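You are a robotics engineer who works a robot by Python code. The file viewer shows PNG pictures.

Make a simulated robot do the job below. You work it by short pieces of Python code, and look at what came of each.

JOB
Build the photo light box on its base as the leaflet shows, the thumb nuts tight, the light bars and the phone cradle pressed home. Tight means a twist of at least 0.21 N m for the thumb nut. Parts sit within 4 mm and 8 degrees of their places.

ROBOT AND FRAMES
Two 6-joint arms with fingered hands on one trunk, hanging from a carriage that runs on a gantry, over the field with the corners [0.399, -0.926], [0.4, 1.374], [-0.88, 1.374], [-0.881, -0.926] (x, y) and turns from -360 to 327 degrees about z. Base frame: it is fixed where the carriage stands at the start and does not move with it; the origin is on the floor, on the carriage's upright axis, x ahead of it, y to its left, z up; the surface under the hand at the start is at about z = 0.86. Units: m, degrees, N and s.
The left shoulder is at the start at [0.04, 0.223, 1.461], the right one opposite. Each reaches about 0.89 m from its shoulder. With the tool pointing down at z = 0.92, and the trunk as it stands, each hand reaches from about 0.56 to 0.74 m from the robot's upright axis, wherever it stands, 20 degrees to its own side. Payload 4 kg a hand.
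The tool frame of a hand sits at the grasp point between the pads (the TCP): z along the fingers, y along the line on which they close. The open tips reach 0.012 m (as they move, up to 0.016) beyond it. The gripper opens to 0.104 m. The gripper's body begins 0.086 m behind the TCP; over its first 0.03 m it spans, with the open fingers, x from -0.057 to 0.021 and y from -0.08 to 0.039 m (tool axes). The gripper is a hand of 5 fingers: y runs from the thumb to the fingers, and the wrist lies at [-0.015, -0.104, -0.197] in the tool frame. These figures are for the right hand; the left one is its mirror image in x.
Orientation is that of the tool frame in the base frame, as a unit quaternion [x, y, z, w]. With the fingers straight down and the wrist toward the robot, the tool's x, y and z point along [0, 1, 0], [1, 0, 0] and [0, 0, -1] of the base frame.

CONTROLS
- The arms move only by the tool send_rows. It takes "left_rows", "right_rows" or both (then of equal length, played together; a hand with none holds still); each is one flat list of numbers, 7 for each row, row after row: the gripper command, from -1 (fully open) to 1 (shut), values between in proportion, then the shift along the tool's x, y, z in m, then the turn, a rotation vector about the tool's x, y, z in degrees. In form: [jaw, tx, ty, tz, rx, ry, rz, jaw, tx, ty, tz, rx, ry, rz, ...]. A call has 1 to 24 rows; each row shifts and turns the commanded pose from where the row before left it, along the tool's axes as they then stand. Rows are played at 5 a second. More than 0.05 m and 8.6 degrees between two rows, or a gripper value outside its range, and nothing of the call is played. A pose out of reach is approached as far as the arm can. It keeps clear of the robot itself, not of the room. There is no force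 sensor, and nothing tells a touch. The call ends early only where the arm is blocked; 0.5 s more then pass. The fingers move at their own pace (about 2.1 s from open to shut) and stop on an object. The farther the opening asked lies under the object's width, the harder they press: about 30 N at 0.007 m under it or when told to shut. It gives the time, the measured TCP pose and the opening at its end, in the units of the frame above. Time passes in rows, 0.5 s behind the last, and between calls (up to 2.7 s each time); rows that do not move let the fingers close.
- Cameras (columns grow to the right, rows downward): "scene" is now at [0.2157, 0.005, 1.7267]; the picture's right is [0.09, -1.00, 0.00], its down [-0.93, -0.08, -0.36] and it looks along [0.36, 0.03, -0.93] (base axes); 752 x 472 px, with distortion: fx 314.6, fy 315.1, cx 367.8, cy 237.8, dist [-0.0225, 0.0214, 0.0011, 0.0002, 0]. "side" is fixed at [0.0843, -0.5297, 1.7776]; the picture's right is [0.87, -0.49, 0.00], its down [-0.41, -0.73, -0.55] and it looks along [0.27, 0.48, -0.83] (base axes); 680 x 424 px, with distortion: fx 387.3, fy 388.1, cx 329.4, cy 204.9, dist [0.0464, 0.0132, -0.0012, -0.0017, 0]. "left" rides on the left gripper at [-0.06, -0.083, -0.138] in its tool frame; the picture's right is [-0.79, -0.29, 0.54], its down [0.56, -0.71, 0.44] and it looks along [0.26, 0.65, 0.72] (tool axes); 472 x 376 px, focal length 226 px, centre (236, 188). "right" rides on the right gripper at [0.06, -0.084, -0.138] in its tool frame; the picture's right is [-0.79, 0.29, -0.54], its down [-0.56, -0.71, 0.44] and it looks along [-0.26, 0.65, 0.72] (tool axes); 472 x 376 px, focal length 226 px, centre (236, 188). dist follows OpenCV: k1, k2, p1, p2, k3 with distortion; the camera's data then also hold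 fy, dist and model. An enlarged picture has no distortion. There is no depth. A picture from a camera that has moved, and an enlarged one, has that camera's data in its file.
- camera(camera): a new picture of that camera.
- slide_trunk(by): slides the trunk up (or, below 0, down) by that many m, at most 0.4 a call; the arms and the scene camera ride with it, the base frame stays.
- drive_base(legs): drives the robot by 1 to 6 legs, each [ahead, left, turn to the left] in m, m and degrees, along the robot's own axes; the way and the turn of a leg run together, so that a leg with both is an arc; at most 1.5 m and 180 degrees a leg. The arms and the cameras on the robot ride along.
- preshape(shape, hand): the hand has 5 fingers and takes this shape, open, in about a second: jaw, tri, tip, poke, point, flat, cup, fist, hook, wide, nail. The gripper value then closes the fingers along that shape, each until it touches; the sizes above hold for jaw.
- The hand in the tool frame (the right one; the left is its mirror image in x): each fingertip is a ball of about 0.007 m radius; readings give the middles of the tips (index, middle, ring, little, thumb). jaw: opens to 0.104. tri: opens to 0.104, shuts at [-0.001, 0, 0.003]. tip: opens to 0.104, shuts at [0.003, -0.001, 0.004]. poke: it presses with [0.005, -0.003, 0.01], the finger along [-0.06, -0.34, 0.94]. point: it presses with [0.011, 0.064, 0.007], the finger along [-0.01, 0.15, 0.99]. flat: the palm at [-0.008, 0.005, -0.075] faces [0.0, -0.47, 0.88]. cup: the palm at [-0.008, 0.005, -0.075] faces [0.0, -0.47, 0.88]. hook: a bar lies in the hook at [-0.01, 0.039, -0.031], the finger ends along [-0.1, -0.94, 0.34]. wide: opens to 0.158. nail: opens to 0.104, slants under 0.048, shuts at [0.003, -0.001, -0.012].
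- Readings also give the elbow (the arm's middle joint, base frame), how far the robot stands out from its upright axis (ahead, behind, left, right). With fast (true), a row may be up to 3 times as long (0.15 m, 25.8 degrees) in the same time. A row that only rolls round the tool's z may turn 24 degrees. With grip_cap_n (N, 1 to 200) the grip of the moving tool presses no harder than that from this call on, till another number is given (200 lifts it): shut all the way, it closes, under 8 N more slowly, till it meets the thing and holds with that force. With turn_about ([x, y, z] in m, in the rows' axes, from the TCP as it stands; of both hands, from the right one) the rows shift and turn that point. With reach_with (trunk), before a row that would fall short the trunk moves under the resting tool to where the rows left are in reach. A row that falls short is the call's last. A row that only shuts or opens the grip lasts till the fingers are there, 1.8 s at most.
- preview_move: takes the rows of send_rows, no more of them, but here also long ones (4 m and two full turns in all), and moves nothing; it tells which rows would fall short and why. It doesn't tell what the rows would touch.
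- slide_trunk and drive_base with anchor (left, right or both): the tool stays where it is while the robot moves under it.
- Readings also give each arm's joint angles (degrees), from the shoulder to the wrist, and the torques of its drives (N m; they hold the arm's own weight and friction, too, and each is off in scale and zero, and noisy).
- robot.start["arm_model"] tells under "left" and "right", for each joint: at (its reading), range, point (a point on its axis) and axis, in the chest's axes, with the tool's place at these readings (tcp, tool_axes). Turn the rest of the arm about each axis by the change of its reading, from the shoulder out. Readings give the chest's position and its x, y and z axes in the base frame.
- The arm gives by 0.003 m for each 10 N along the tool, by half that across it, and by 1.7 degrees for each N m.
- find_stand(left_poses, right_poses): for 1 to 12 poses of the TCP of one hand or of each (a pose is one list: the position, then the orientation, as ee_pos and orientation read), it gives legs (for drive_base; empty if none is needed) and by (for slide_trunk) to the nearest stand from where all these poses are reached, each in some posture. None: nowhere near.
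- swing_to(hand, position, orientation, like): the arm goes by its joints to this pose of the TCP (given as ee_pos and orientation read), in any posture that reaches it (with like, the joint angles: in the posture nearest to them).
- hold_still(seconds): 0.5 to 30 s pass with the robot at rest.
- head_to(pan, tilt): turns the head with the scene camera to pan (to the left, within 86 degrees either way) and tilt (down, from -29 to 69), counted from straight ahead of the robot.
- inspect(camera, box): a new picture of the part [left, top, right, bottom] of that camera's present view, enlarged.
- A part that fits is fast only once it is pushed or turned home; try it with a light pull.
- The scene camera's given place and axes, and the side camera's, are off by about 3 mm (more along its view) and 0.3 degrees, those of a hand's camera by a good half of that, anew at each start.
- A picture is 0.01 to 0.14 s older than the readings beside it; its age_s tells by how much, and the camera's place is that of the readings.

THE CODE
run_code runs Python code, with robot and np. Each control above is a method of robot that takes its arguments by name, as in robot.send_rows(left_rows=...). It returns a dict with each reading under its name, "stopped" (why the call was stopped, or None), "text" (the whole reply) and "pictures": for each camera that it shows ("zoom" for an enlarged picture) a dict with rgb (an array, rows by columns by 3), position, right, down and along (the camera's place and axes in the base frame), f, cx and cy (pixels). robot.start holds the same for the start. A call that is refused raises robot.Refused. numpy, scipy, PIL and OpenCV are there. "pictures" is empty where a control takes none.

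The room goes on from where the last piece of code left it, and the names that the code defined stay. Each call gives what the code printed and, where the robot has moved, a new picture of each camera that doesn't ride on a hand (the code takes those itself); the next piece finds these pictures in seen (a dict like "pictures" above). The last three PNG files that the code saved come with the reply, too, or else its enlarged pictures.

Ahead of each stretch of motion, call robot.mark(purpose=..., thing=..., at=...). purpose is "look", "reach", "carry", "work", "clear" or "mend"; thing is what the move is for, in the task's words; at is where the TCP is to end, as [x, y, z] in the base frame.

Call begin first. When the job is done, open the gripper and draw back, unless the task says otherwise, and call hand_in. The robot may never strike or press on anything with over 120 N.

Request:
begin()

```text
The code runs in /workdir/runs/start0.
clock: 0.0
left_ee_pos: [0.4564, 0.1969, 1.2163]
left_orientation: [0.708, 0.706, -0.001, 0.002]
left_opening: 0.1039
left_shape: jaw
left_fingertips: [[-0.0111, 0.0583, 0.0033], [0.0108, 0.0597, 0.0038], [0.0309, 0.0583, 0.0001], [0.0549, 0.0544, -0.0181], [0.0006, -0.0593, 0.0014]]
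left_joint angles: [22.1, 17.8, 0.0, 130.6, -160.8, 113.8, -167.3]
left_joint torques: [11.08, 3.5, 0.74, 3.76, 0.47, -0.85, 0.12]
left_elbow: [0.1892, 0.3282, 1.1689]
right_ee_pos: [0.5844, -0.2143, 0.9814]
right_orientation: [0.706, 0.708, 0.0, 0.0]
right_opening: 0.1034
right_shape: jaw
right_fingertips: [[0.0107, 0.0585, 0.0033], [-0.0095, 0.0589, 0.0045], [-0.0312, 0.0597, -0.0002], [-0.0554, 0.0553, -0.0181], [-0.0003, -0.0588, 0.0022]]
right_joint angles: [17.3, -7.9, 0.0, 84.2, -8.2, -64.6, 0.9]
right_joint torques: [13.46, -1.35, -0.3, 7.98, -0.76, 0.79, 0.01]
right_elbow: [0.1686, -0.1764, 1.147]
trunk travel left (down, up): [-0.714, 0.086]
robot x, y, heading: [0.0006, 0.0013, 0.1]
stands out: [0.66, 0.094, 0.392, 0.286]
chest position: [0.0003, -0.0001, 1.461]
chest axes: [[1.0, 0.0, 0.0], [0.0, 1.0, 0.0], [0.0, 0.0, 1.0]]
head pan, tilt: [5.2, 68.8]
at 0 s; pictures: scene, side
```

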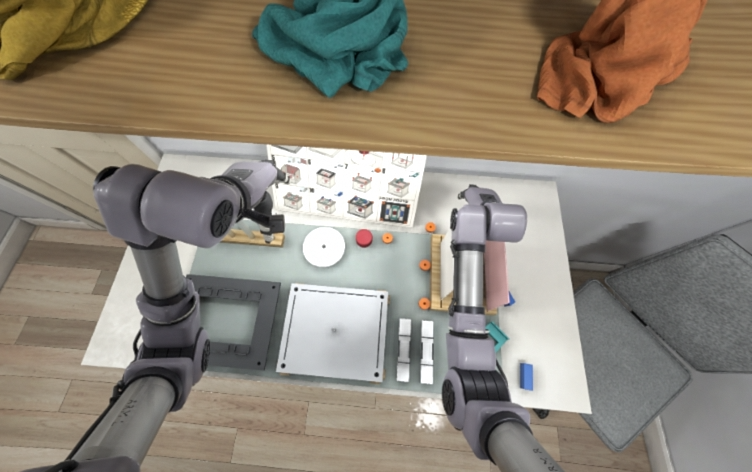

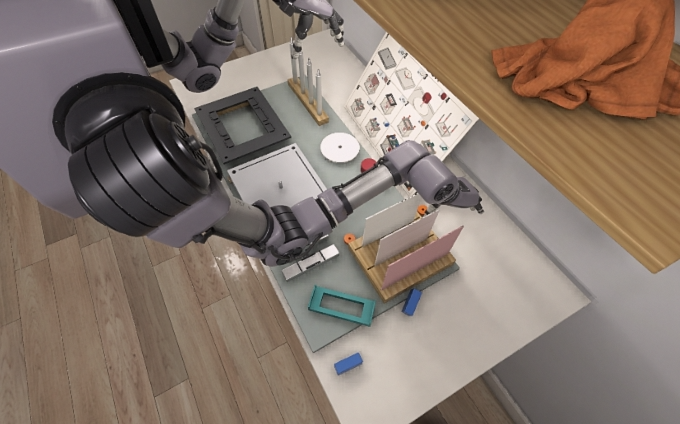

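```python
import numpy as np, cv2, json
from PIL import Image
print(robot.start.keys())
print(robot.start['arm_model'])
for k,p in robot.start['pictures'].items():
    print(k,{a:(b if a!='rgb' else b.shape) for a,b in p.items()})
r=robot.inspect(camera='scene',box=[260,135,430,235])
print(r['text'])
r=robot.inspect(camera='side',box=[335,25,485,175])
print(r['text'])
```

```text
dict_keys(['stopped', 'text', 'clock', 'left_ee_pos', 'left_orientation', 'left_opening', 'left_shape', 'left_fingertips', 'left_joint angles', 'left_joint torques', 'left_elbow', 'right_ee_pos', 'right_orientation', 'right_opening', 'right_shape', 'right_fingertips', 'right_joint angles', 'right_joint torques', 'right_elbow', 'trunk travel left (down, up)', 'robot x, y, heading', 'stands out', 'chest position', 'chest axes', 'head pan, tilt', 'pictures', 'arm_model'])
{'left': {'at': [22.14, 17.81, 0.0, 130.58, -160.84, 113.76, -167.3], 'range': [[-66.0, 170.0], [-23.0, 147.0], [0.0, 0.0], [2.0, 144.0], [-164.0, 164.0], [-115.0, 115.0], [-172.0, 172.0]], 'point': [[0.04, 0.1524, 0.0], [0.04, 0.223, 0.0], [0.077, 0.2546, -0.091], [0.1915, 0.3282, -0.2921], [0.2645, 0.3156, -0.2199], [0.3521, 0.2128, -0.0473], [0.3851, 0.2125, -0.0913]], 'axis': [[0.0, -1.0, 0.0], [0.9263, 0.0, 0.3769], [0.0, 0.0, 0.0], [0.1152, -0.9521, -0.2833], [-0.4702, 0.1989, -0.8599], [0.1784, 0.9756, 0.1282], [-0.6016, 0.0051, 0.7988]], 'slides': [False, False, False, False, False, False, False], 'tcp': [0.4564, 0.1967, -0.2445], 'tool_axes': [[0.0028, 1.0, -0.0042], [1.0, -0.0028, -0.0002], [-0.0002, -0.0042, -1.0]]}, 'right': {'at': [17.31, -7.86, 0.0, 84.22, -8.18, -64.59, 0.87], 'range': [[-66.0, 170.0], [-23.0, 147.0], [0.0, 0.0], [2.0, 144.0], [-164.0, 164.0], [-115.0, 115.0], [-172.0, 172.0]], 'point': [[0.04, -0.1523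, 0.0], [0.04, -0.223, 0.0], [0.0704, -0.2089, -0.0976], [0.1703, -0.1759, -0.3164], [0.2731, -0.1705, -0.326], [0.4796, -0.2301, -0.2832], [0.5127, -0.2301, -0.3271]], 'axis': [[0.0, -1.0, 0.0], [-0.9547, 0.0, -0.2976], [0.0, 0.0, 0.0], [0.0407, -0.9906, -0.1305], [0.9795, 0.0138, 0.2009], [0.0122, -0.9999, 0.009], [0.6018, 0.0002, -0.7986]], 'slides': [False, False, False, False, False, False, False], 'tcp': [0.5841, -0.2151, -0.4804], 'tool_axes': [[0.0, 1.0, 0.0002], [1.0, 0.0, 0.0], [0.0, 0.0002, -1.0]]}}
scene {'position': array([0.2157, 0.005 , 1.7267]), 'right': array([ 0.0902, -0.9959,  0.    ]), 'down': array([-0.9282, -0.084 , -0.3624]), 'along': array([ 0.3609,  0.0327, -0.932 ]), 'f': 314.6, 'cx': 367.8, 'cy': 237.8, 'fy': 315.1, 'dist': array([-0.0225,  0.0214,  0.0011,  0.0002,  0.    ]), 'model': 'radial', 'age_s': 0.094, 'rgb': (472, 752, 3)}
right {'position': array([ 0.5009, -0.1552,  1.119 ]), 'right': array([ 0.2871, -0.7891,  0.5431]), 'down': array([-0.7067, -0.5572, -0.4361]), 'along': array([ 0.6466, -0.2586, -0.7176]), 'f': 226.1, 'cx': 236.0, 'cy': 188.0, 'age_s': 0.085, 'rgb': (376, 472, 3)}
left {'position': array([0.3727, 0.1379, 1.3553]), 'right': array([-0.291 , -0.7902, -0.5394]), 'down': array([-0.7048,  0.5583, -0.4378]), 'along': array([ 0.6471,  0.2527, -0.7193]), 'f': 226.1, 'cx': 236.0, 'cy': 188.0, 'age_s': 0.094, 'rgb': (376, 472, 3)}
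side {'position': array([ 0.0843, -0.5297,  1.7776]), 'right': array([ 0.8724, -0.4887,  0.    ]), 'down': array([-0.4068, -0.7261, -0.5543]), 'along': array([ 0.2709,  0.4836, -0.8323]), 'f': 387.3, 'cx': 329.4, 'cy': 204.9, 'fy': 388.1, 'dist': array([ 0.0464,  0.0132, -0.0012, -0.0017,  0.    ]), 'model': 'radial', 'age_s': 0.095, 'rgb': (424, 680, 3)}
4.40 times; it has an f, cx and cy of its own
2.86 times; it has an f, cx and cy of its own
at 0 s; pictures: 002_zoom.png, 003_zoom.png
```

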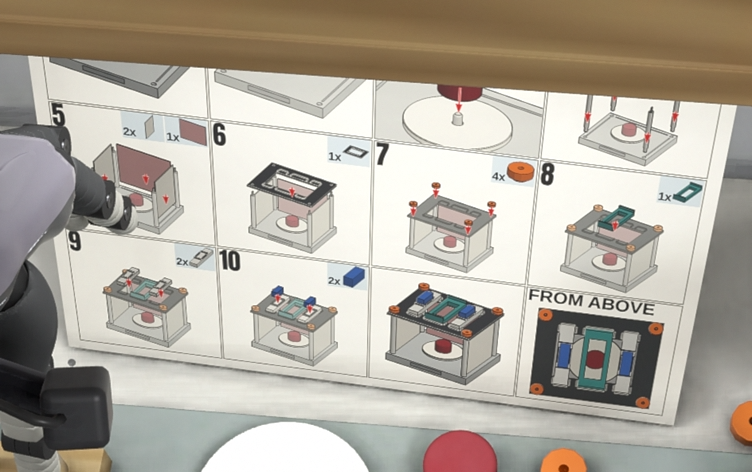

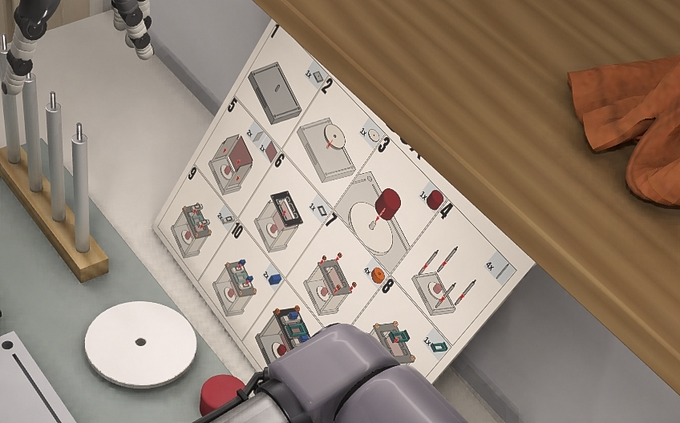

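```python
import os
def save(rgb,name): Image.fromarray(np.ascontiguousarray(rgb)).save(name)
def zoom(cam,box,name=None):
    r=robot.inspect(camera=cam,box=list(box))
    p=r['pictures']['zoom']
    if name: save(p['rgb'],name)
    return p
def shot(cam,name=None,up=1):
    p=robot.camera(camera=cam)['pictures'][cam]
    if name:
        im=p['rgb']
        if up!=1: im=cv2.resize(im,None,fx=up,fy=up,interpolation=cv2.INTER_CUBIC)
        save(im,name)
    return p
def grid(ims,cols,name):
    h=max(i.shape[0] for i in ims); w=max(i.shape[1] for i in ims)
    rows=(len(ims)+cols-1)//cols
    G=np.zeros((rows*h,cols*w,3),np.uint8)
    for k,i in enumerate(ims):
        G[(k//cols)*h:(k//cols)*h+i.shape[0],(k%cols)*w:(k%cols)*w+i.shape[1]]=i
    save(G,name)
ims=[zoom('scene',b)['rgb'] for b in ([265,150,345,200],[340,155,420,205],[270,180,350,230],[345,185,425,235])]
grid(ims,2,'a.png')
ims=[zoom('side',b)['rgb'] for b in ([350,30,440,86],[370,60,460,116],[390,90,480,146],[340,70,430,126])]
grid(ims,2,'b.png')
grid([cv2.resize(shot(c)['rgb'],None,fx=1.6,fy=1.6,interpolation=cv2.INTER_CUBIC) for c in('left','right')],2,'c.png')
```

```text
at 0 s; pictures: a.png, b.png, c.png
```

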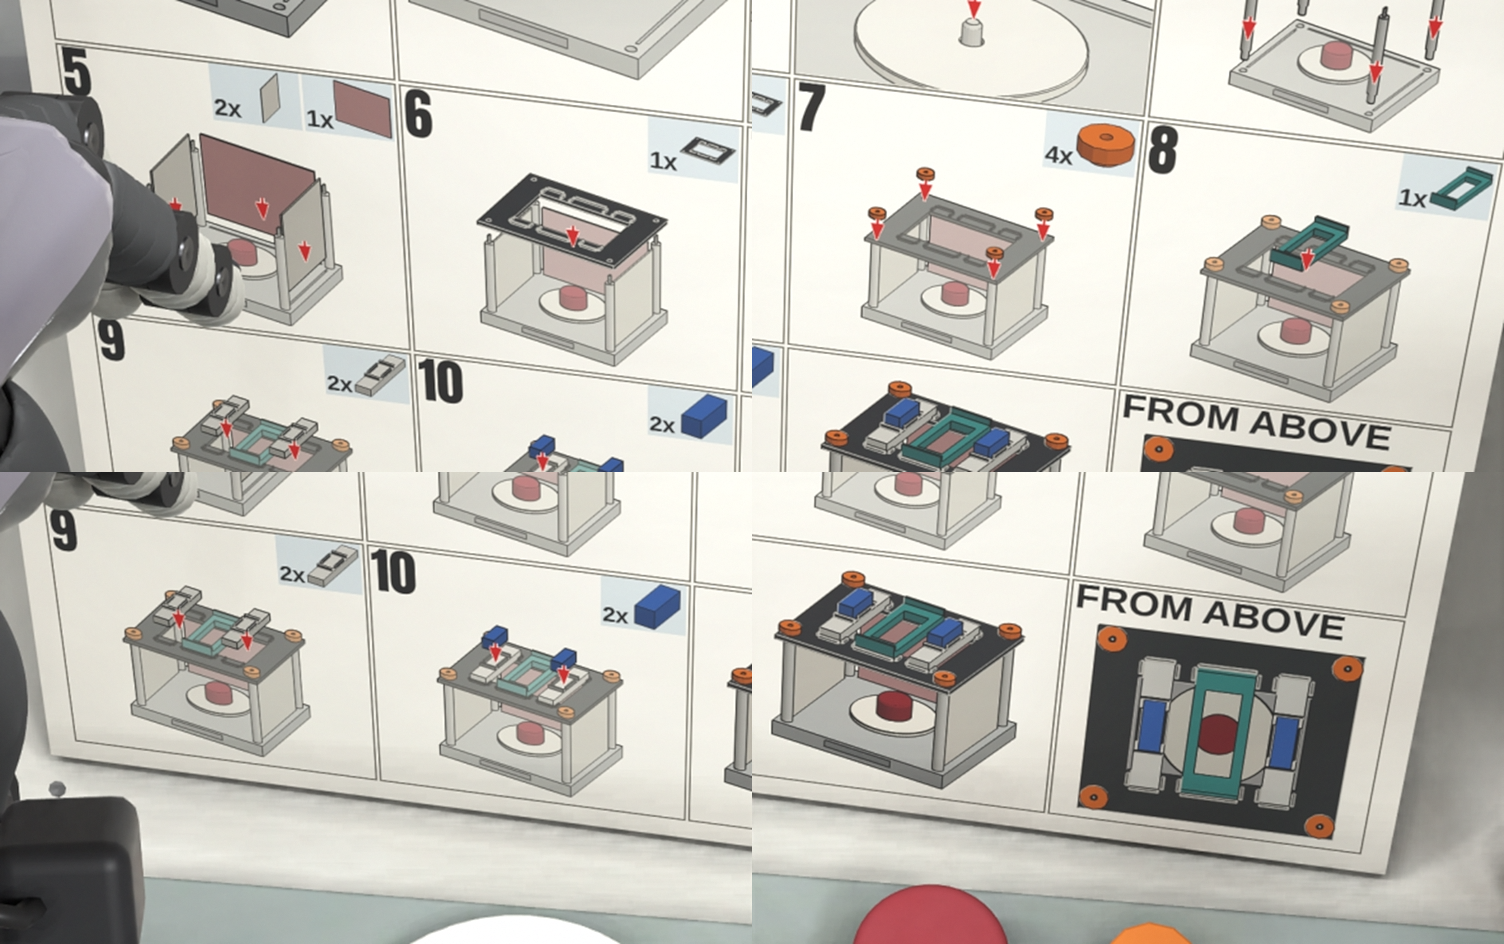

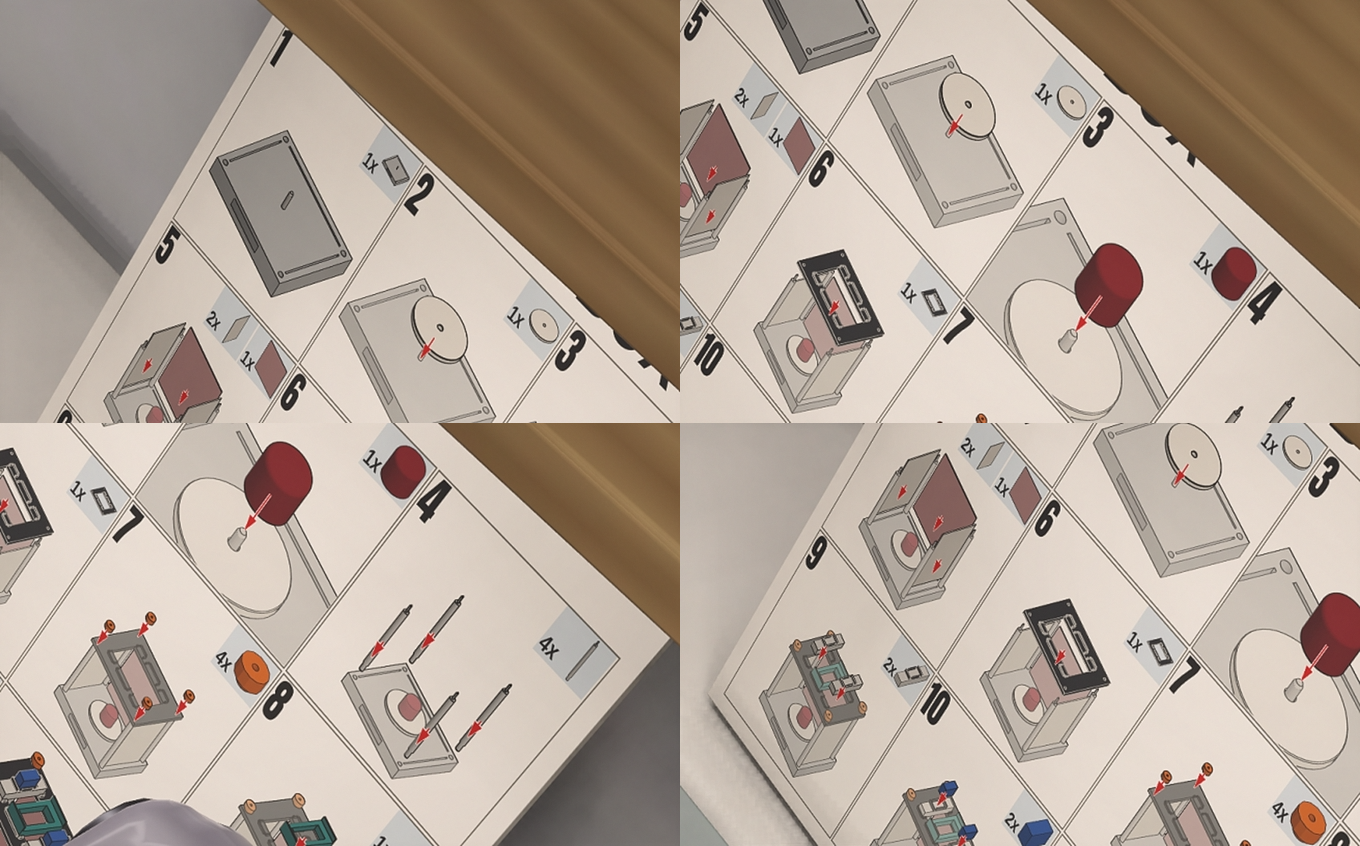

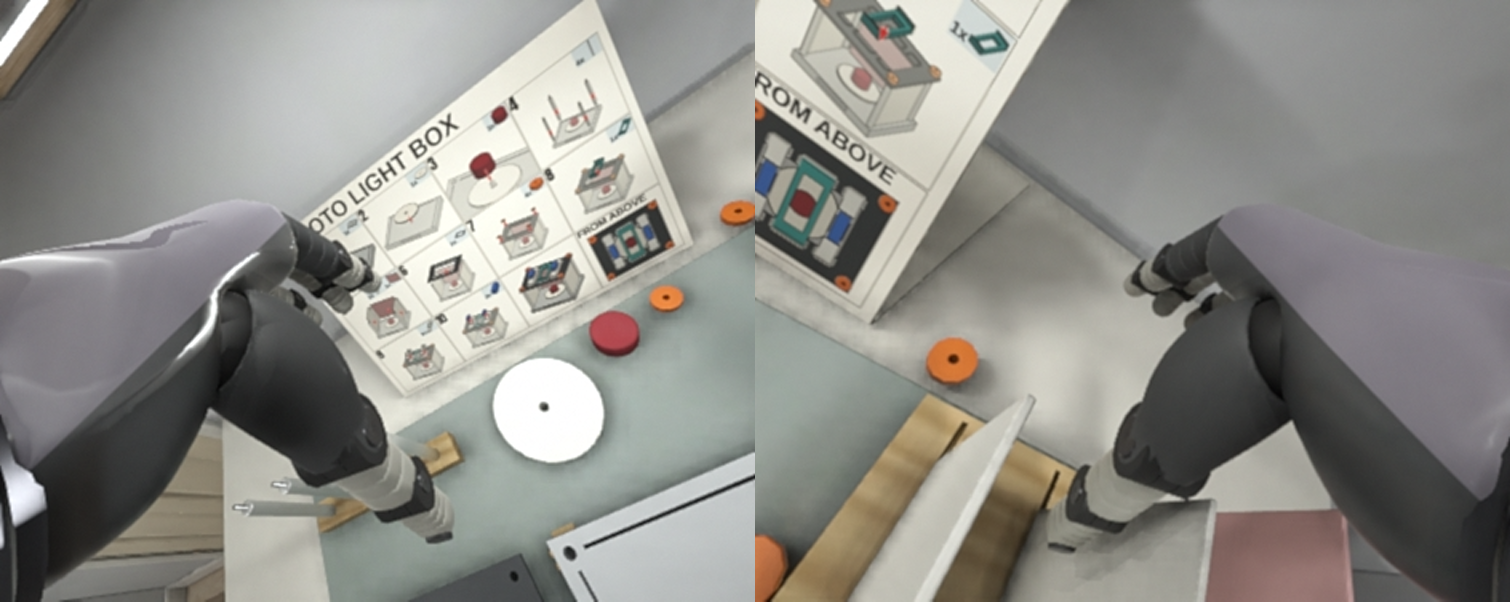

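```python
ims=[zoom('scene',b)['rgb'] for b in ([260,275,420,385],[170,265,300,375],[380,290,460,390],[295,215,455,315])]
grid(ims,2,'a.png')
ims=[zoom('side',b)['rgb'] for b in ([185,80,315,170],[215,135,345,225],[335,180,475,310],[270,235,430,385])]
grid(ims,2,'b.png')
ims=[zoom('side',b)['rgb'] for b in ([275,45,365,135],[310,120,400,180])]+[zoom('scene',b)['rgb'] for b in ([420,220,540,320],[470,280,560,400])]
grid(ims,2,'c.png')
```

```text
at 0 s; pictures: a.png, b.png, c.png
```

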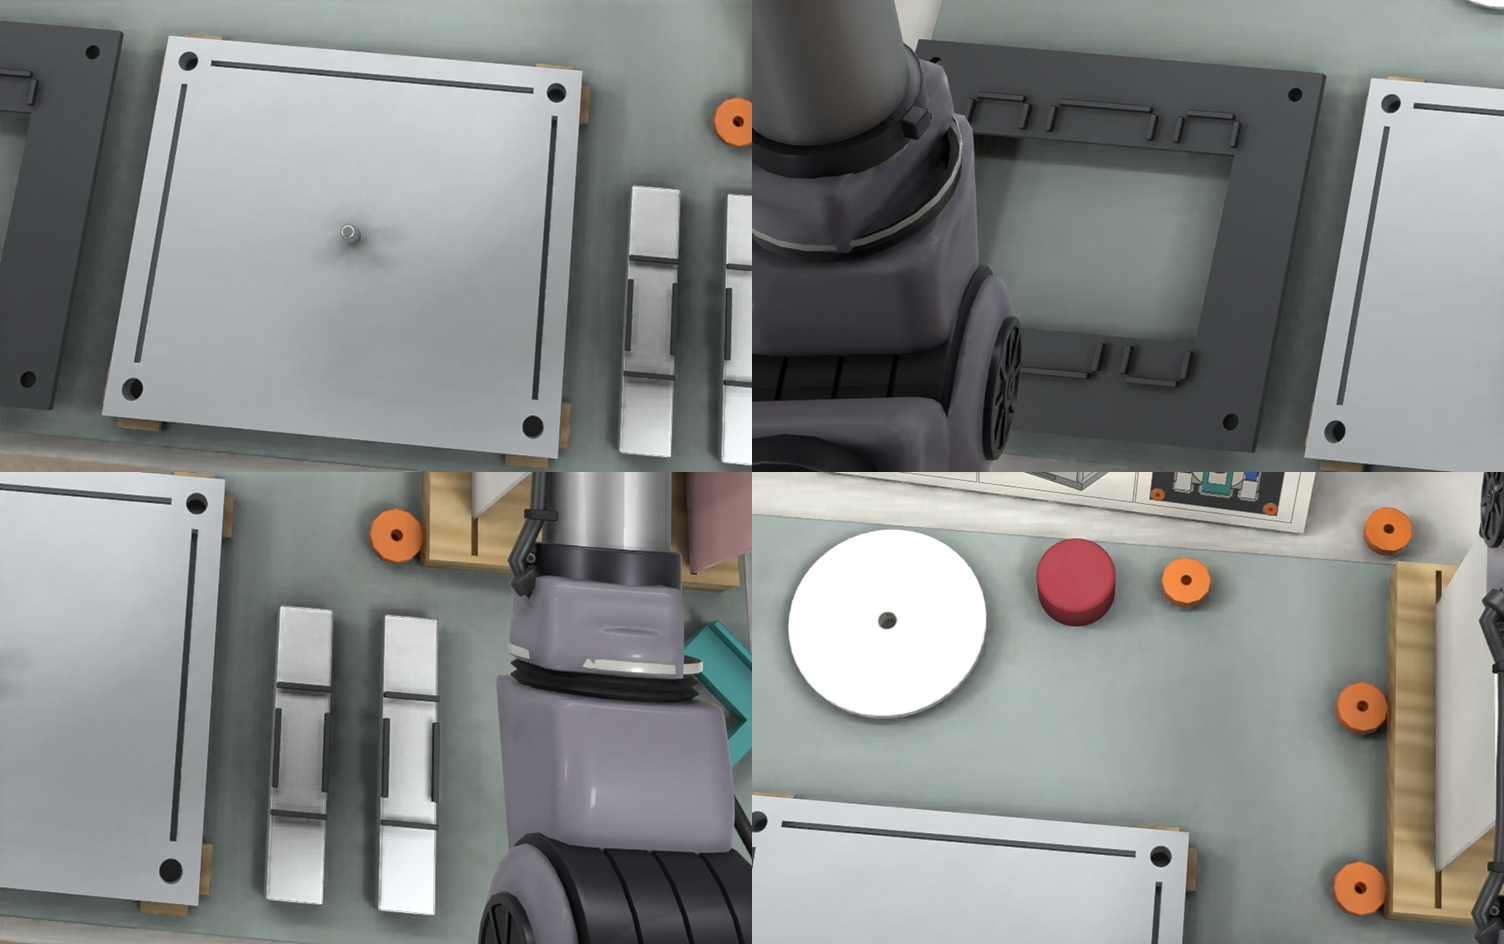

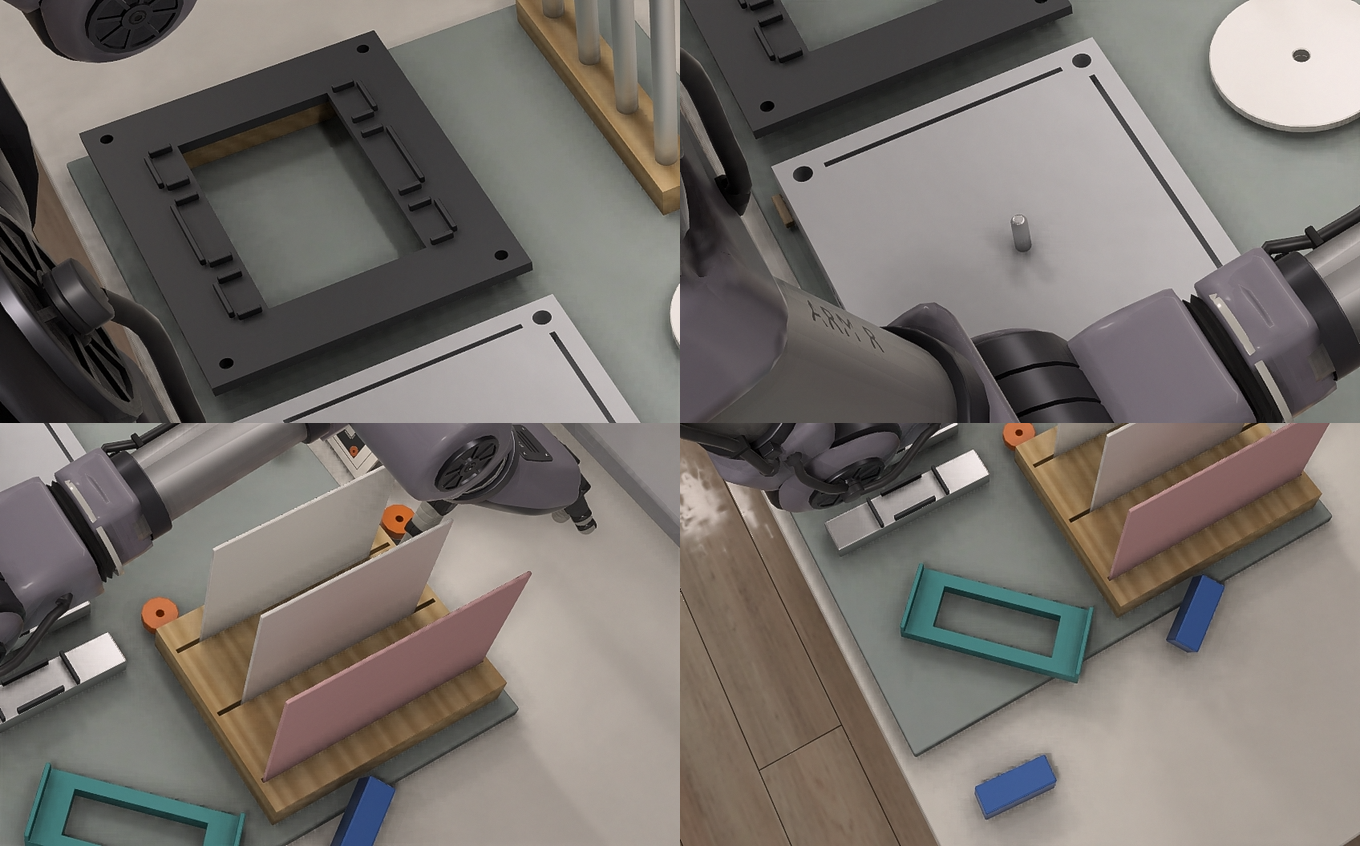

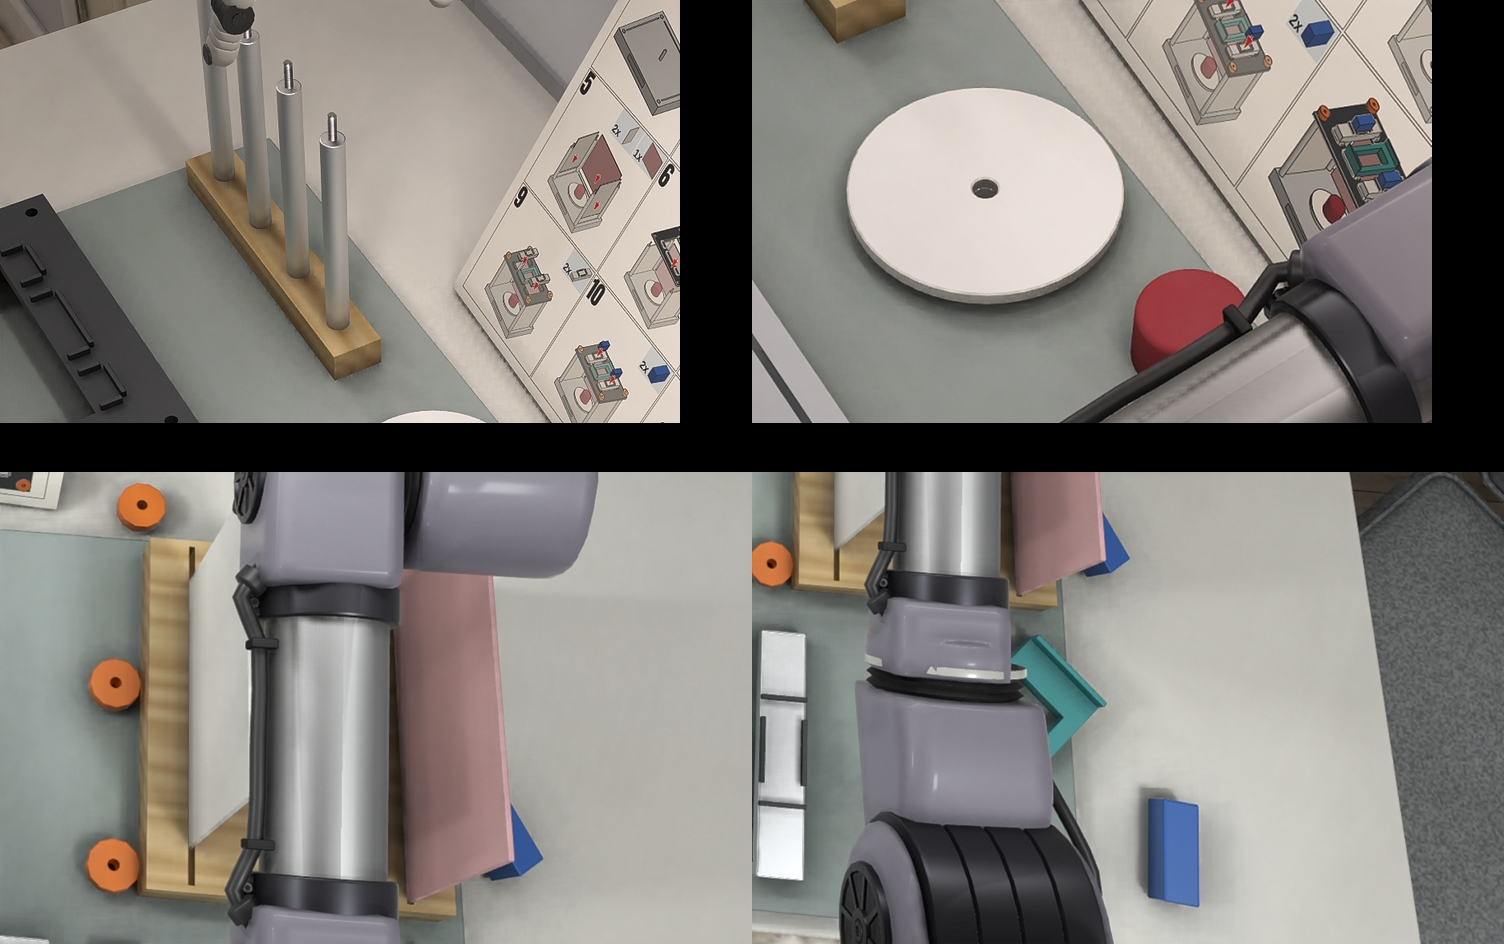

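```python
from scipy.spatial.transform import Rotation as Rot
from scipy.optimize import least_squares
np.set_printoptions(precision=4,suppress=True,linewidth=160)
def camR(p):
    M=np.array([p['right'],p['down'],p['along']],float)
    U,_,Vt=np.linalg.svd(M); return U@Vt
def Kmat(p): return np.array([[p['f'],0,p['cx']],[0,p.get('fy',p['f']),p['cy']],[0,0,1.]])
def ray(p,u,v):
    if p.get('dist') is not None and np.any(p['dist']):
        n=cv2.undistortPoints(np.array([[[u,v]]],float),Kmat(p),np.array(p['dist'],float))[0,0]
    else: n=[(u-p['cx'])/p['f'],(v-p['cy'])/p.get('fy',p['f'])]
    d=camR(p).T@np.array([n[0],n[1],1.]); return np.array(p['position'],float),d/np.linalg.norm(d)
def proj(p,X):
    X=np.atleast_2d(np.array(X,float)); Y=(X-np.array(p['position']))@camR(p).T
    d=np.array(p['dist'],float) if p.get('dist') is not None else np.zeros(5)
    x=Y[:,0]/Y[:,2]; y=Y[:,1]/Y[:,2]; r2=x*x+y*y
    k=1+d[0]*r2+d[1]*r2*r2+d[4]*r2**3
    xd=x*k+2*d[2]*x*y+d[3]*(r2+2*x*x); yd=y*k+d[2]*(r2+2*y*y)+2*d[3]*x*y
    return np.stack([p['f']*xd+p['cx'],p.get('fy',p['f'])*yd+p['cy']],1)
def onz(p,u,v,z):
    o,d=ray(p,u,v); return o+d*(z-o[2])/d[2]
def tri(*obs):
    A=np.zeros((3,3));b=np.zeros(3);R=[]
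    for p,u,v in obs:
        o,d=ray(p,u,v);M=np.eye(3)-np.outer(d,d);A+=M;b+=M@o;R.append((o,M))
    X=np.linalg.solve(A,b); return X,[round(float(np.linalg.norm(M@(X-o))*1000),2) for o,M in R]
p=zoom('scene',[260,275,420,385]); print({a:(b if a!='rgb' else b.shape) for a,b in p.items()})
q=zoom('side',[215,135,345,225]); print({a:(b if a!='rgb' else b.shape) for a,b in q.items()})
print('FL hole',tri((p,188.5,61),(q,1081-680,60.5)))
print('NL hole',tri((p,132,388.5),(q,802.5-680,174)))
print('pin top',tri((p,347.5,231.5),(q,1018.5-680,218)))
print('corner FL',tri((p,169,36),(q,1092-680,38)))
print('corner NL',tri((p,103,415),(q,772-680,166)))
```

```text
{'position': array([0.2157, 0.005 , 1.7267]), 'right': array([ 0.0902, -0.9959,  0.    ]), 'down': array([-0.9282, -0.084 , -0.3624]), 'along': array([ 0.3609,  0.0327, -0.932 ]), 'f': 1344.6, 'cx': 495.5, 'cy': -158.7, 'age_s': 0.094, 'rgb': (472, 752, 3)}
{'position': array([ 0.0843, -0.5297,  1.7776]), 'right': array([ 0.8724, -0.4887,  0.    ]), 'down': array([-0.4068, -0.7261, -0.5543]), 'along': array([ 0.2709,  0.4836, -0.8323]), 'f': 1827.7, 'cx': 571.5, 'cy': 328.6, 'age_s': 0.095, 'rgb': (423, 680, 3)}
FL hole (array([0.373, 0.209, 0.905]), [0.87, 0.87])
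NL hole (array([0.1848, 0.2084, 0.9062]), [0.46, 0.46])
pin top (array([0.2789, 0.0953, 0.9314]), [0.64, 0.64])
corner FL (array([0.3879, 0.2242, 0.9035]), [1.12, 1.12])
corner NL (array([0.1703, 0.2212, 0.9087]), [0.86, 0.86])
at 0 s; pictures: 026_zoom.png, 027_zoom.png
```

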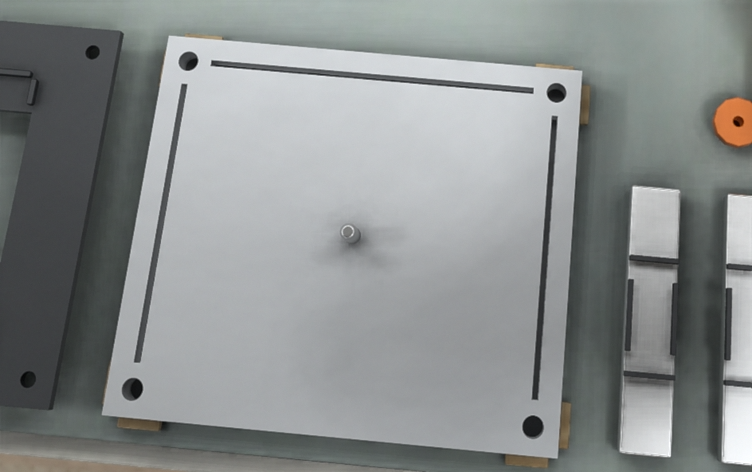

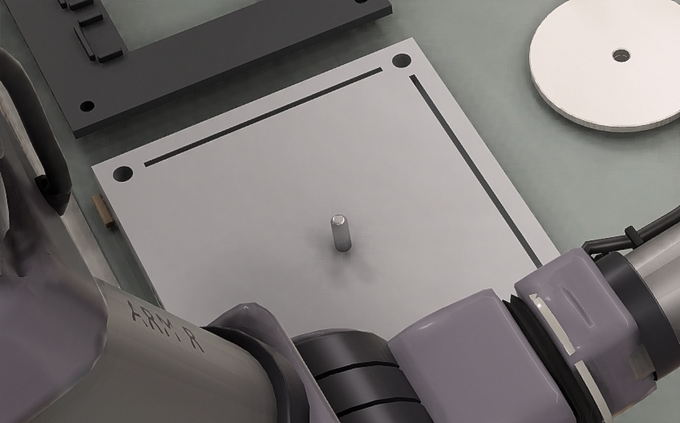

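```python
def zat(cam,X,size,ref=None):
    """zoom of cam about world point X; size in px of the full picture (width)"""
    ref=ref or shot(cam)
    u,v=proj(ref,X)[0]; H,W=ref['rgb'].shape[:2]
    w=size/2; h=w*H/W
    u=min(max(u,w),W-w); v=min(max(v,h),H-h)
    return zoom(cam,[int(round(u-w)),int(round(v-h)),int(round(u+w)),int(round(v+h))])
def ortho(p,xr,yr,z,res=0.0004,step=0.02,lab=True):
    xs=np.arange(xr[1],xr[0],-res); ys=np.arange(yr[1],yr[0],-res)
    XX,YY=np.meshgrid(xs,ys,indexing='ij')
    uv=proj(p,np.stack([XX.ravel(),YY.ravel(),np.full(XX.size,z)],1))-0.5
    im=cv2.remap(np.ascontiguousarray(p['rgb']),uv[:,0].reshape(XX.shape).astype(np.float32),uv[:,1].reshape(XX.shape).astype(np.float32),cv2.INTER_CUBIC)
    if step:
        ov=im.copy()
        for x in np.arange(np.ceil(xr[0]/step)*step,xr[1],step):
            r=int(round((xr[1]-x)/res)); cv2.line(ov,(0,r),(im.shape[1],r),(0,255,255),1)
            if lab: cv2.putText(im,'%.3f'%x,(0,r-2),0,0.35,(255,0,0),1);cv2.putText(ov,'%.3f'%x,(0,r-2),0,0.35,(255,0,0),1)
        for y in np.arange(np.ceil(yr[0]/step)*step,yr[1],step):
            c=int(round((yr[1]-y)/res)); cv2.line(ov,(c,0),(c,im.shape[0]),(0,255,255),1)
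            if lab: cv2.putText(im,'%.3f'%y,(c+2,10),0,0.35,(255,0,0),1);cv2.putText(ov,'%.3f'%y,(c+2,10),0,0.35,(255,0,0),1)
        im=cv2.addWeighted(im,0.75,ov,0.25,0)
    return im
S0=shot('scene');D0=shot('side')
P={}
for nm,X in dict(disc=[0.49,0.13,0.88],posts=[0.49,0.33,0.95],frame=[0.28,0.36,0.89],base=[0.28,0.095,0.905],bars=[0.25,-0.13,0.88],rack=[0.43,-0.26,0.92],cradle=[0.27,-0.31,0.87],nuts=[0.5,-0.08,0.87]).items():
    P[nm]=(zat('scene',X,125,S0),zat('side',X,113,D0))
grid([P['disc'][0]['rgb'],P['disc'][1]['rgb'],P['posts'][0]['rgb'],P['posts'][1]['rgb']],2,'a.png')
grid([P['frame'][0]['rgb'],P['frame'][1]['rgb'],P['bars'][0]['rgb'],P['bars'][1]['rgb']],2,'b.png')
grid([P['rack'][0]['rgb'],P['rack'][1]['rgb'],P['cradle'][0]['rgb'],P['cradle'][1]['rgb']],2,'c.png')
```

```text
at 0 s; pictures: a.png, b.png, c.png
```

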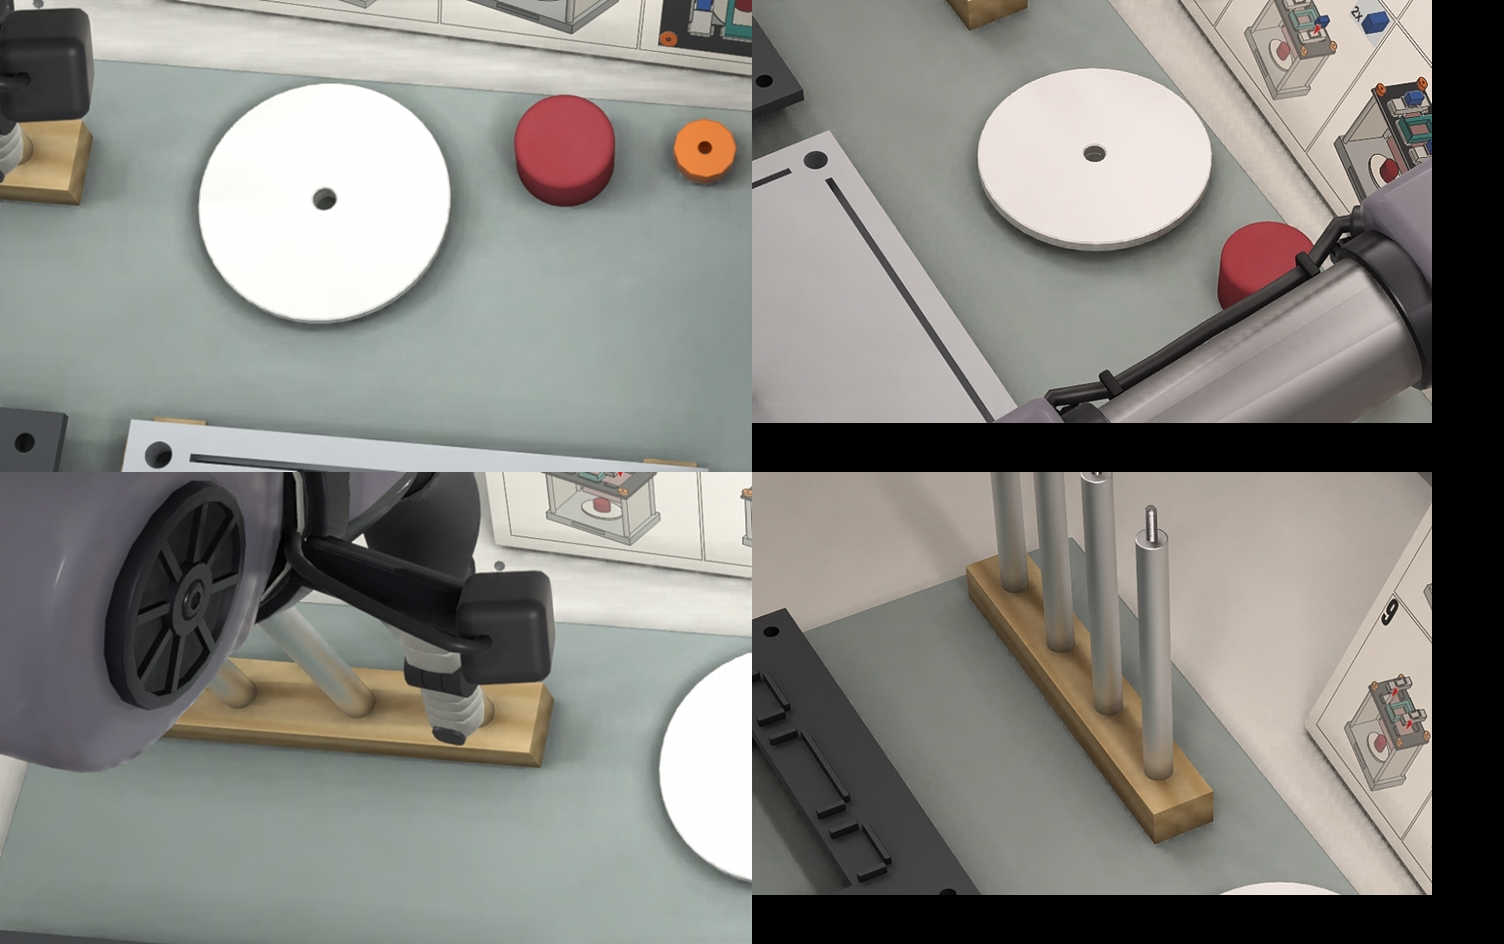

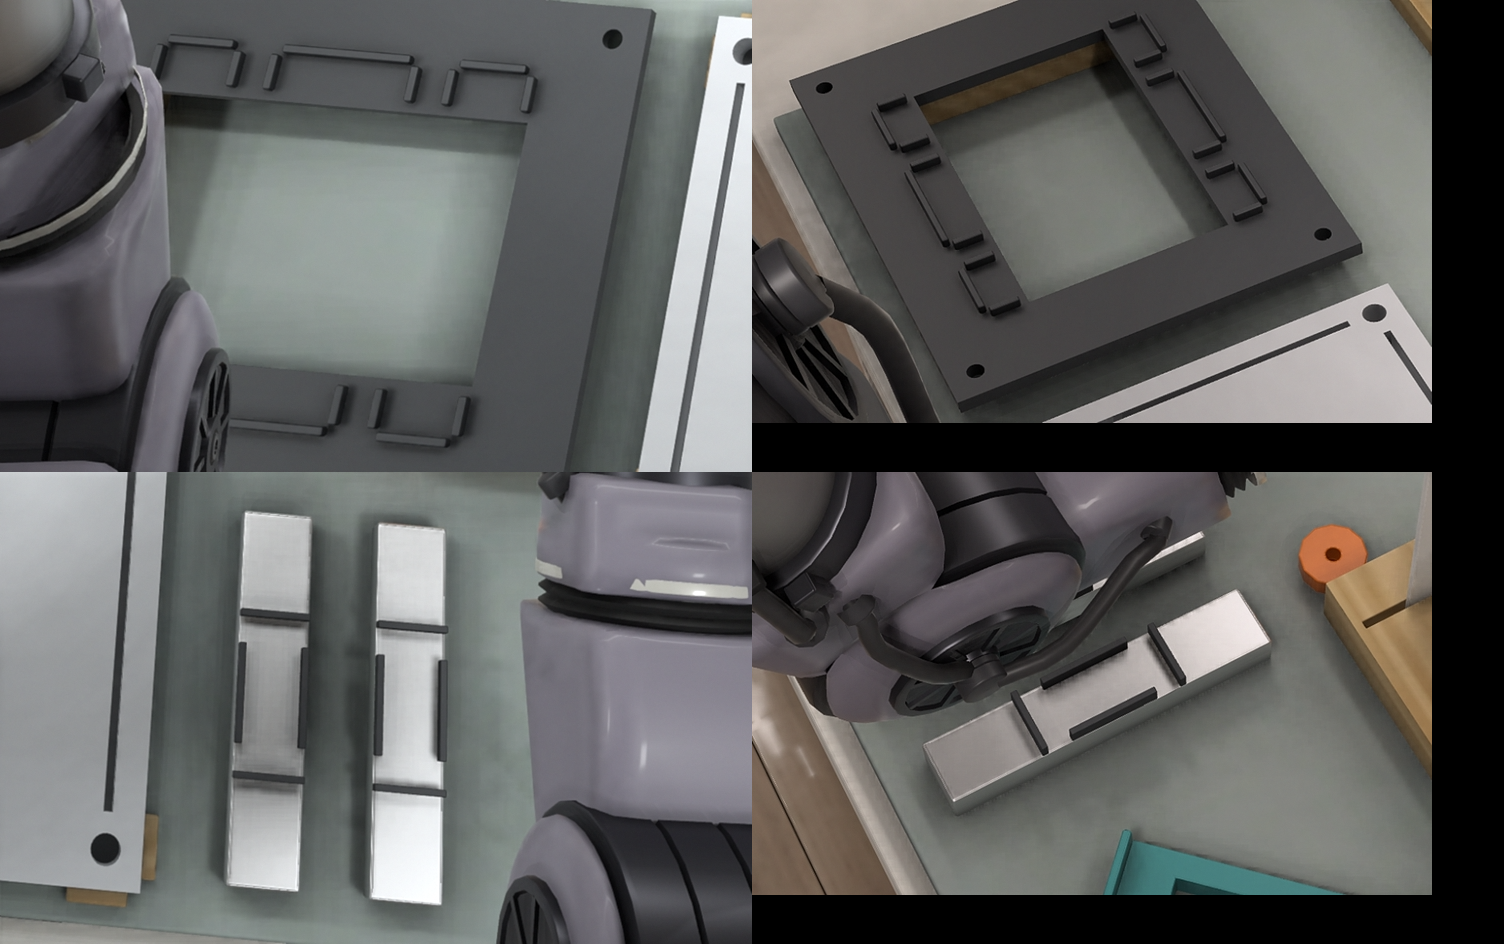

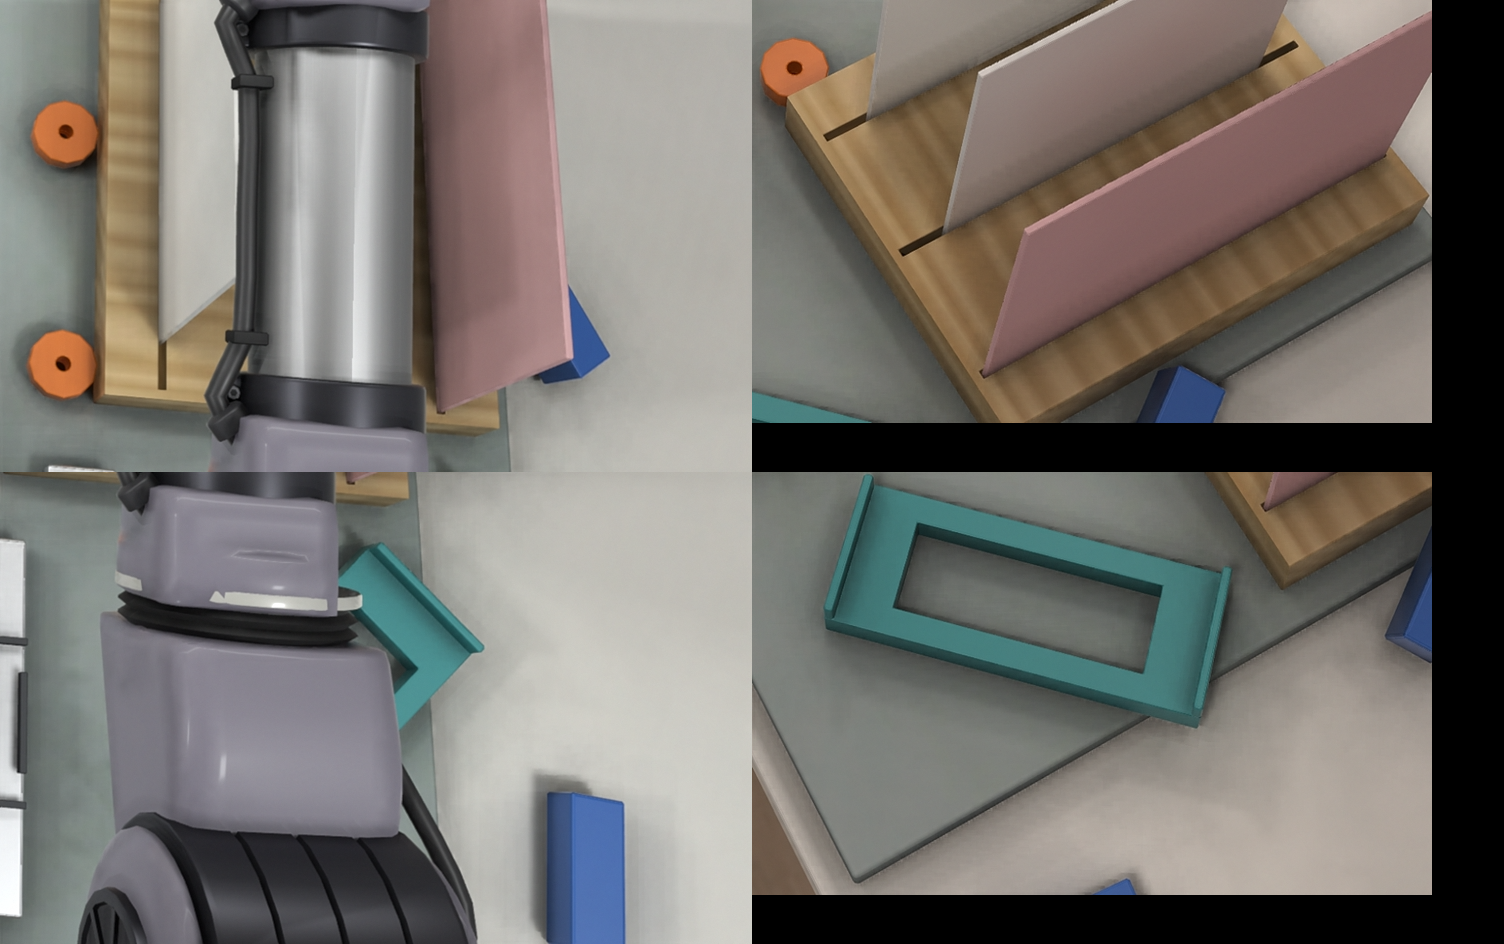

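```python
def T2(nm,a,b,lab):
    X,e=tri((P[nm][0],*a),(P[nm][1],*b)); print(lab,X,e); return X
dh=T2('disc',(324.5,199),(1094.5-752,153.5),'disc hole')
print(' disc edges',[onz(P['disc'][0],u,v,dh[2]) for u,v in((199,204),(451,194),(331,83),(318,320))])
T2('disc',(158.5,454.5),(815.5-752,160),'FL hole')
T2('disc',(24.5,442),(764.5-752,80.5),'frame FR hole')
T2('disc',(83,118),(1027-752,0),'(rack corner approx)')
T2('posts',(550,682-472),(1213-752,792-472),'post rack top far right')
T2('posts',(529,755-472),(1155-752,814-472),'post rack top near right')
T2('posts',(543,767-472),(1158-752,843-472),'post rack bottom near right')
T2('frame',(612,38.5),(1323-752,234),'frame FR hole')
T2('frame',(526,123),(1227-752,225),'window FR')
T2('frame',(472,384),(1030-752,300),'window NR')
T2('frame',(651,9),(1362-752,243),'frame corner FR top')
T2('frame',(656,12),(1361-752,253),'frame corner FR bottom')
for nm,(u,v) in dict(wFL=(1106,30),wNL=(916,96),cNL=(790,80),hNL=(824,88),hNR=(975.5,371),cNR=(959,399)).items(): print(nm,onz(P['frame'][1],u-752,v,0.9))
T2('bars',(445,528-472),(1270-752,641-472),'bar2 far right top')
T2('bars',(378,523-472),(1238-752,590-472),'bar2 far left top')
T2('bars',(441,904-472),(954-752,802-472),'bar2 near right top')
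T2('bars',(371,899-472),(923-752,744-472),'bar2 near left top')
T2('rack',(63.5,363.5),(794.5-752,68),'nut near')
T2('rack',(571,359),(1027-752,232),'pink top near')
T2('rack',(441,410),(986-752,373),'pink bottom near')
T2('rack',(163,389),(826-752,138),'slot1 near end')
T2('rack',(499,428),(1010-752,424),'rack near right')
T2('cradle',(481,650-472),(1198-752,710-472),'cradle lip right end')
T2('cradle',(381,545-472),(1226-752,569-472),'cradle lip left end')
T2('cradle',(418,668-472),(1144-752,673-472),'cradle window')
L0=shot('left')
a=zoom('left',[290,200,410,300]); b=zoom('left',[120,270,300,376]); c=zoom('left',[320,290,440,376]); d=zoom('left',[360,110,472,230])
P['L0']=(a,b,c,d)
grid([x['rgb'] for x in P['L0']],2,'a.png')
print([x['rgb'].shape for x in P['L0']])
```

```text
disc hole [0.5039 0.1557 0.8901] [1.12, 1.12]
 disc edges [array([0.4949, 0.2146, 0.8901]), array([0.5106, 0.0966, 0.8901]), array([0.5622, 0.1611, 0.8901]), array([0.4437, 0.1505, 0.8901])]
FL hole [0.3733 0.2093 0.9044] [0.92, 0.92]
frame FR hole [0.3733 0.2684 0.9073] [1.28, 1.28]
(rack corner approx) [0.5379 0.2826 0.8744] [1.28, 1.28]
post rack top far right [0.5286 0.2699 0.9036] [1.12, 1.12]
post rack top near right [0.4941 0.2737 0.9003] [2.69, 2.69]
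post rack bottom near right [0.4951 0.2725 0.8799] [2.36, 2.36]
frame FR hole [0.3732 0.2684 0.9073] [1.19, 1.19]
window FR [0.333  0.2982 0.9074] [1.02, 1.02]
window NR [0.2251 0.2961 0.9109] [0.88, 0.88]
frame corner FR top [0.3882 0.2542 0.906 ] [1.3, 1.3]
frame corner FR bottom [0.3876 0.2537 0.8996] [0.55, 0.55]
wFL [0.3388 0.4731 0.9   ]
wNL [0.2288 0.4748 0.9   ]
cNL [0.1733 0.5202 0.9   ]
hNL [0.1874 0.5052 0.9   ]
hNR [0.1867 0.2753 0.9   ]
cNR [0.1732 0.2623 0.9   ]
bar2 far right top [ 0.3237 -0.1546  0.8921] [0.74, 0.74]
bar2 far left top [ 0.3239 -0.1261  0.8904] [0.28, 0.28]
bar2 near right top [ 0.176  -0.1551  0.8928] [0.7, 0.7]
bar2 near left top [ 0.1755 -0.1267  0.8945] [0.5, 0.5]
nut near [ 0.3678 -0.1316  0.8914] [0.17, 0.17]
pink top near [ 0.3592 -0.2918  1.0363] [0.66, 0.66]
pink bottom near [ 0.3599 -0.2917  0.9035] [0.57, 0.57]
slot1 near end [ 0.3582 -0.1725  0.9042] [0.33, 0.33]
rack near right [ 0.3545 -0.3147  0.9077] [0.14, 0.14]
cradle lip right end [ 0.2948 -0.3449  0.8978] [1.18, 1.18]
cradle lip left end [ 0.3337 -0.3045  0.8997] [1.51, 1.51]
cradle window [ 0.286  -0.3212  0.89  ] [0.98, 0.98]
[(376, 472, 3), (376, 472, 3), (376, 472, 3), (376, 472, 3)]
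at 0 s; pictures: a.png
```

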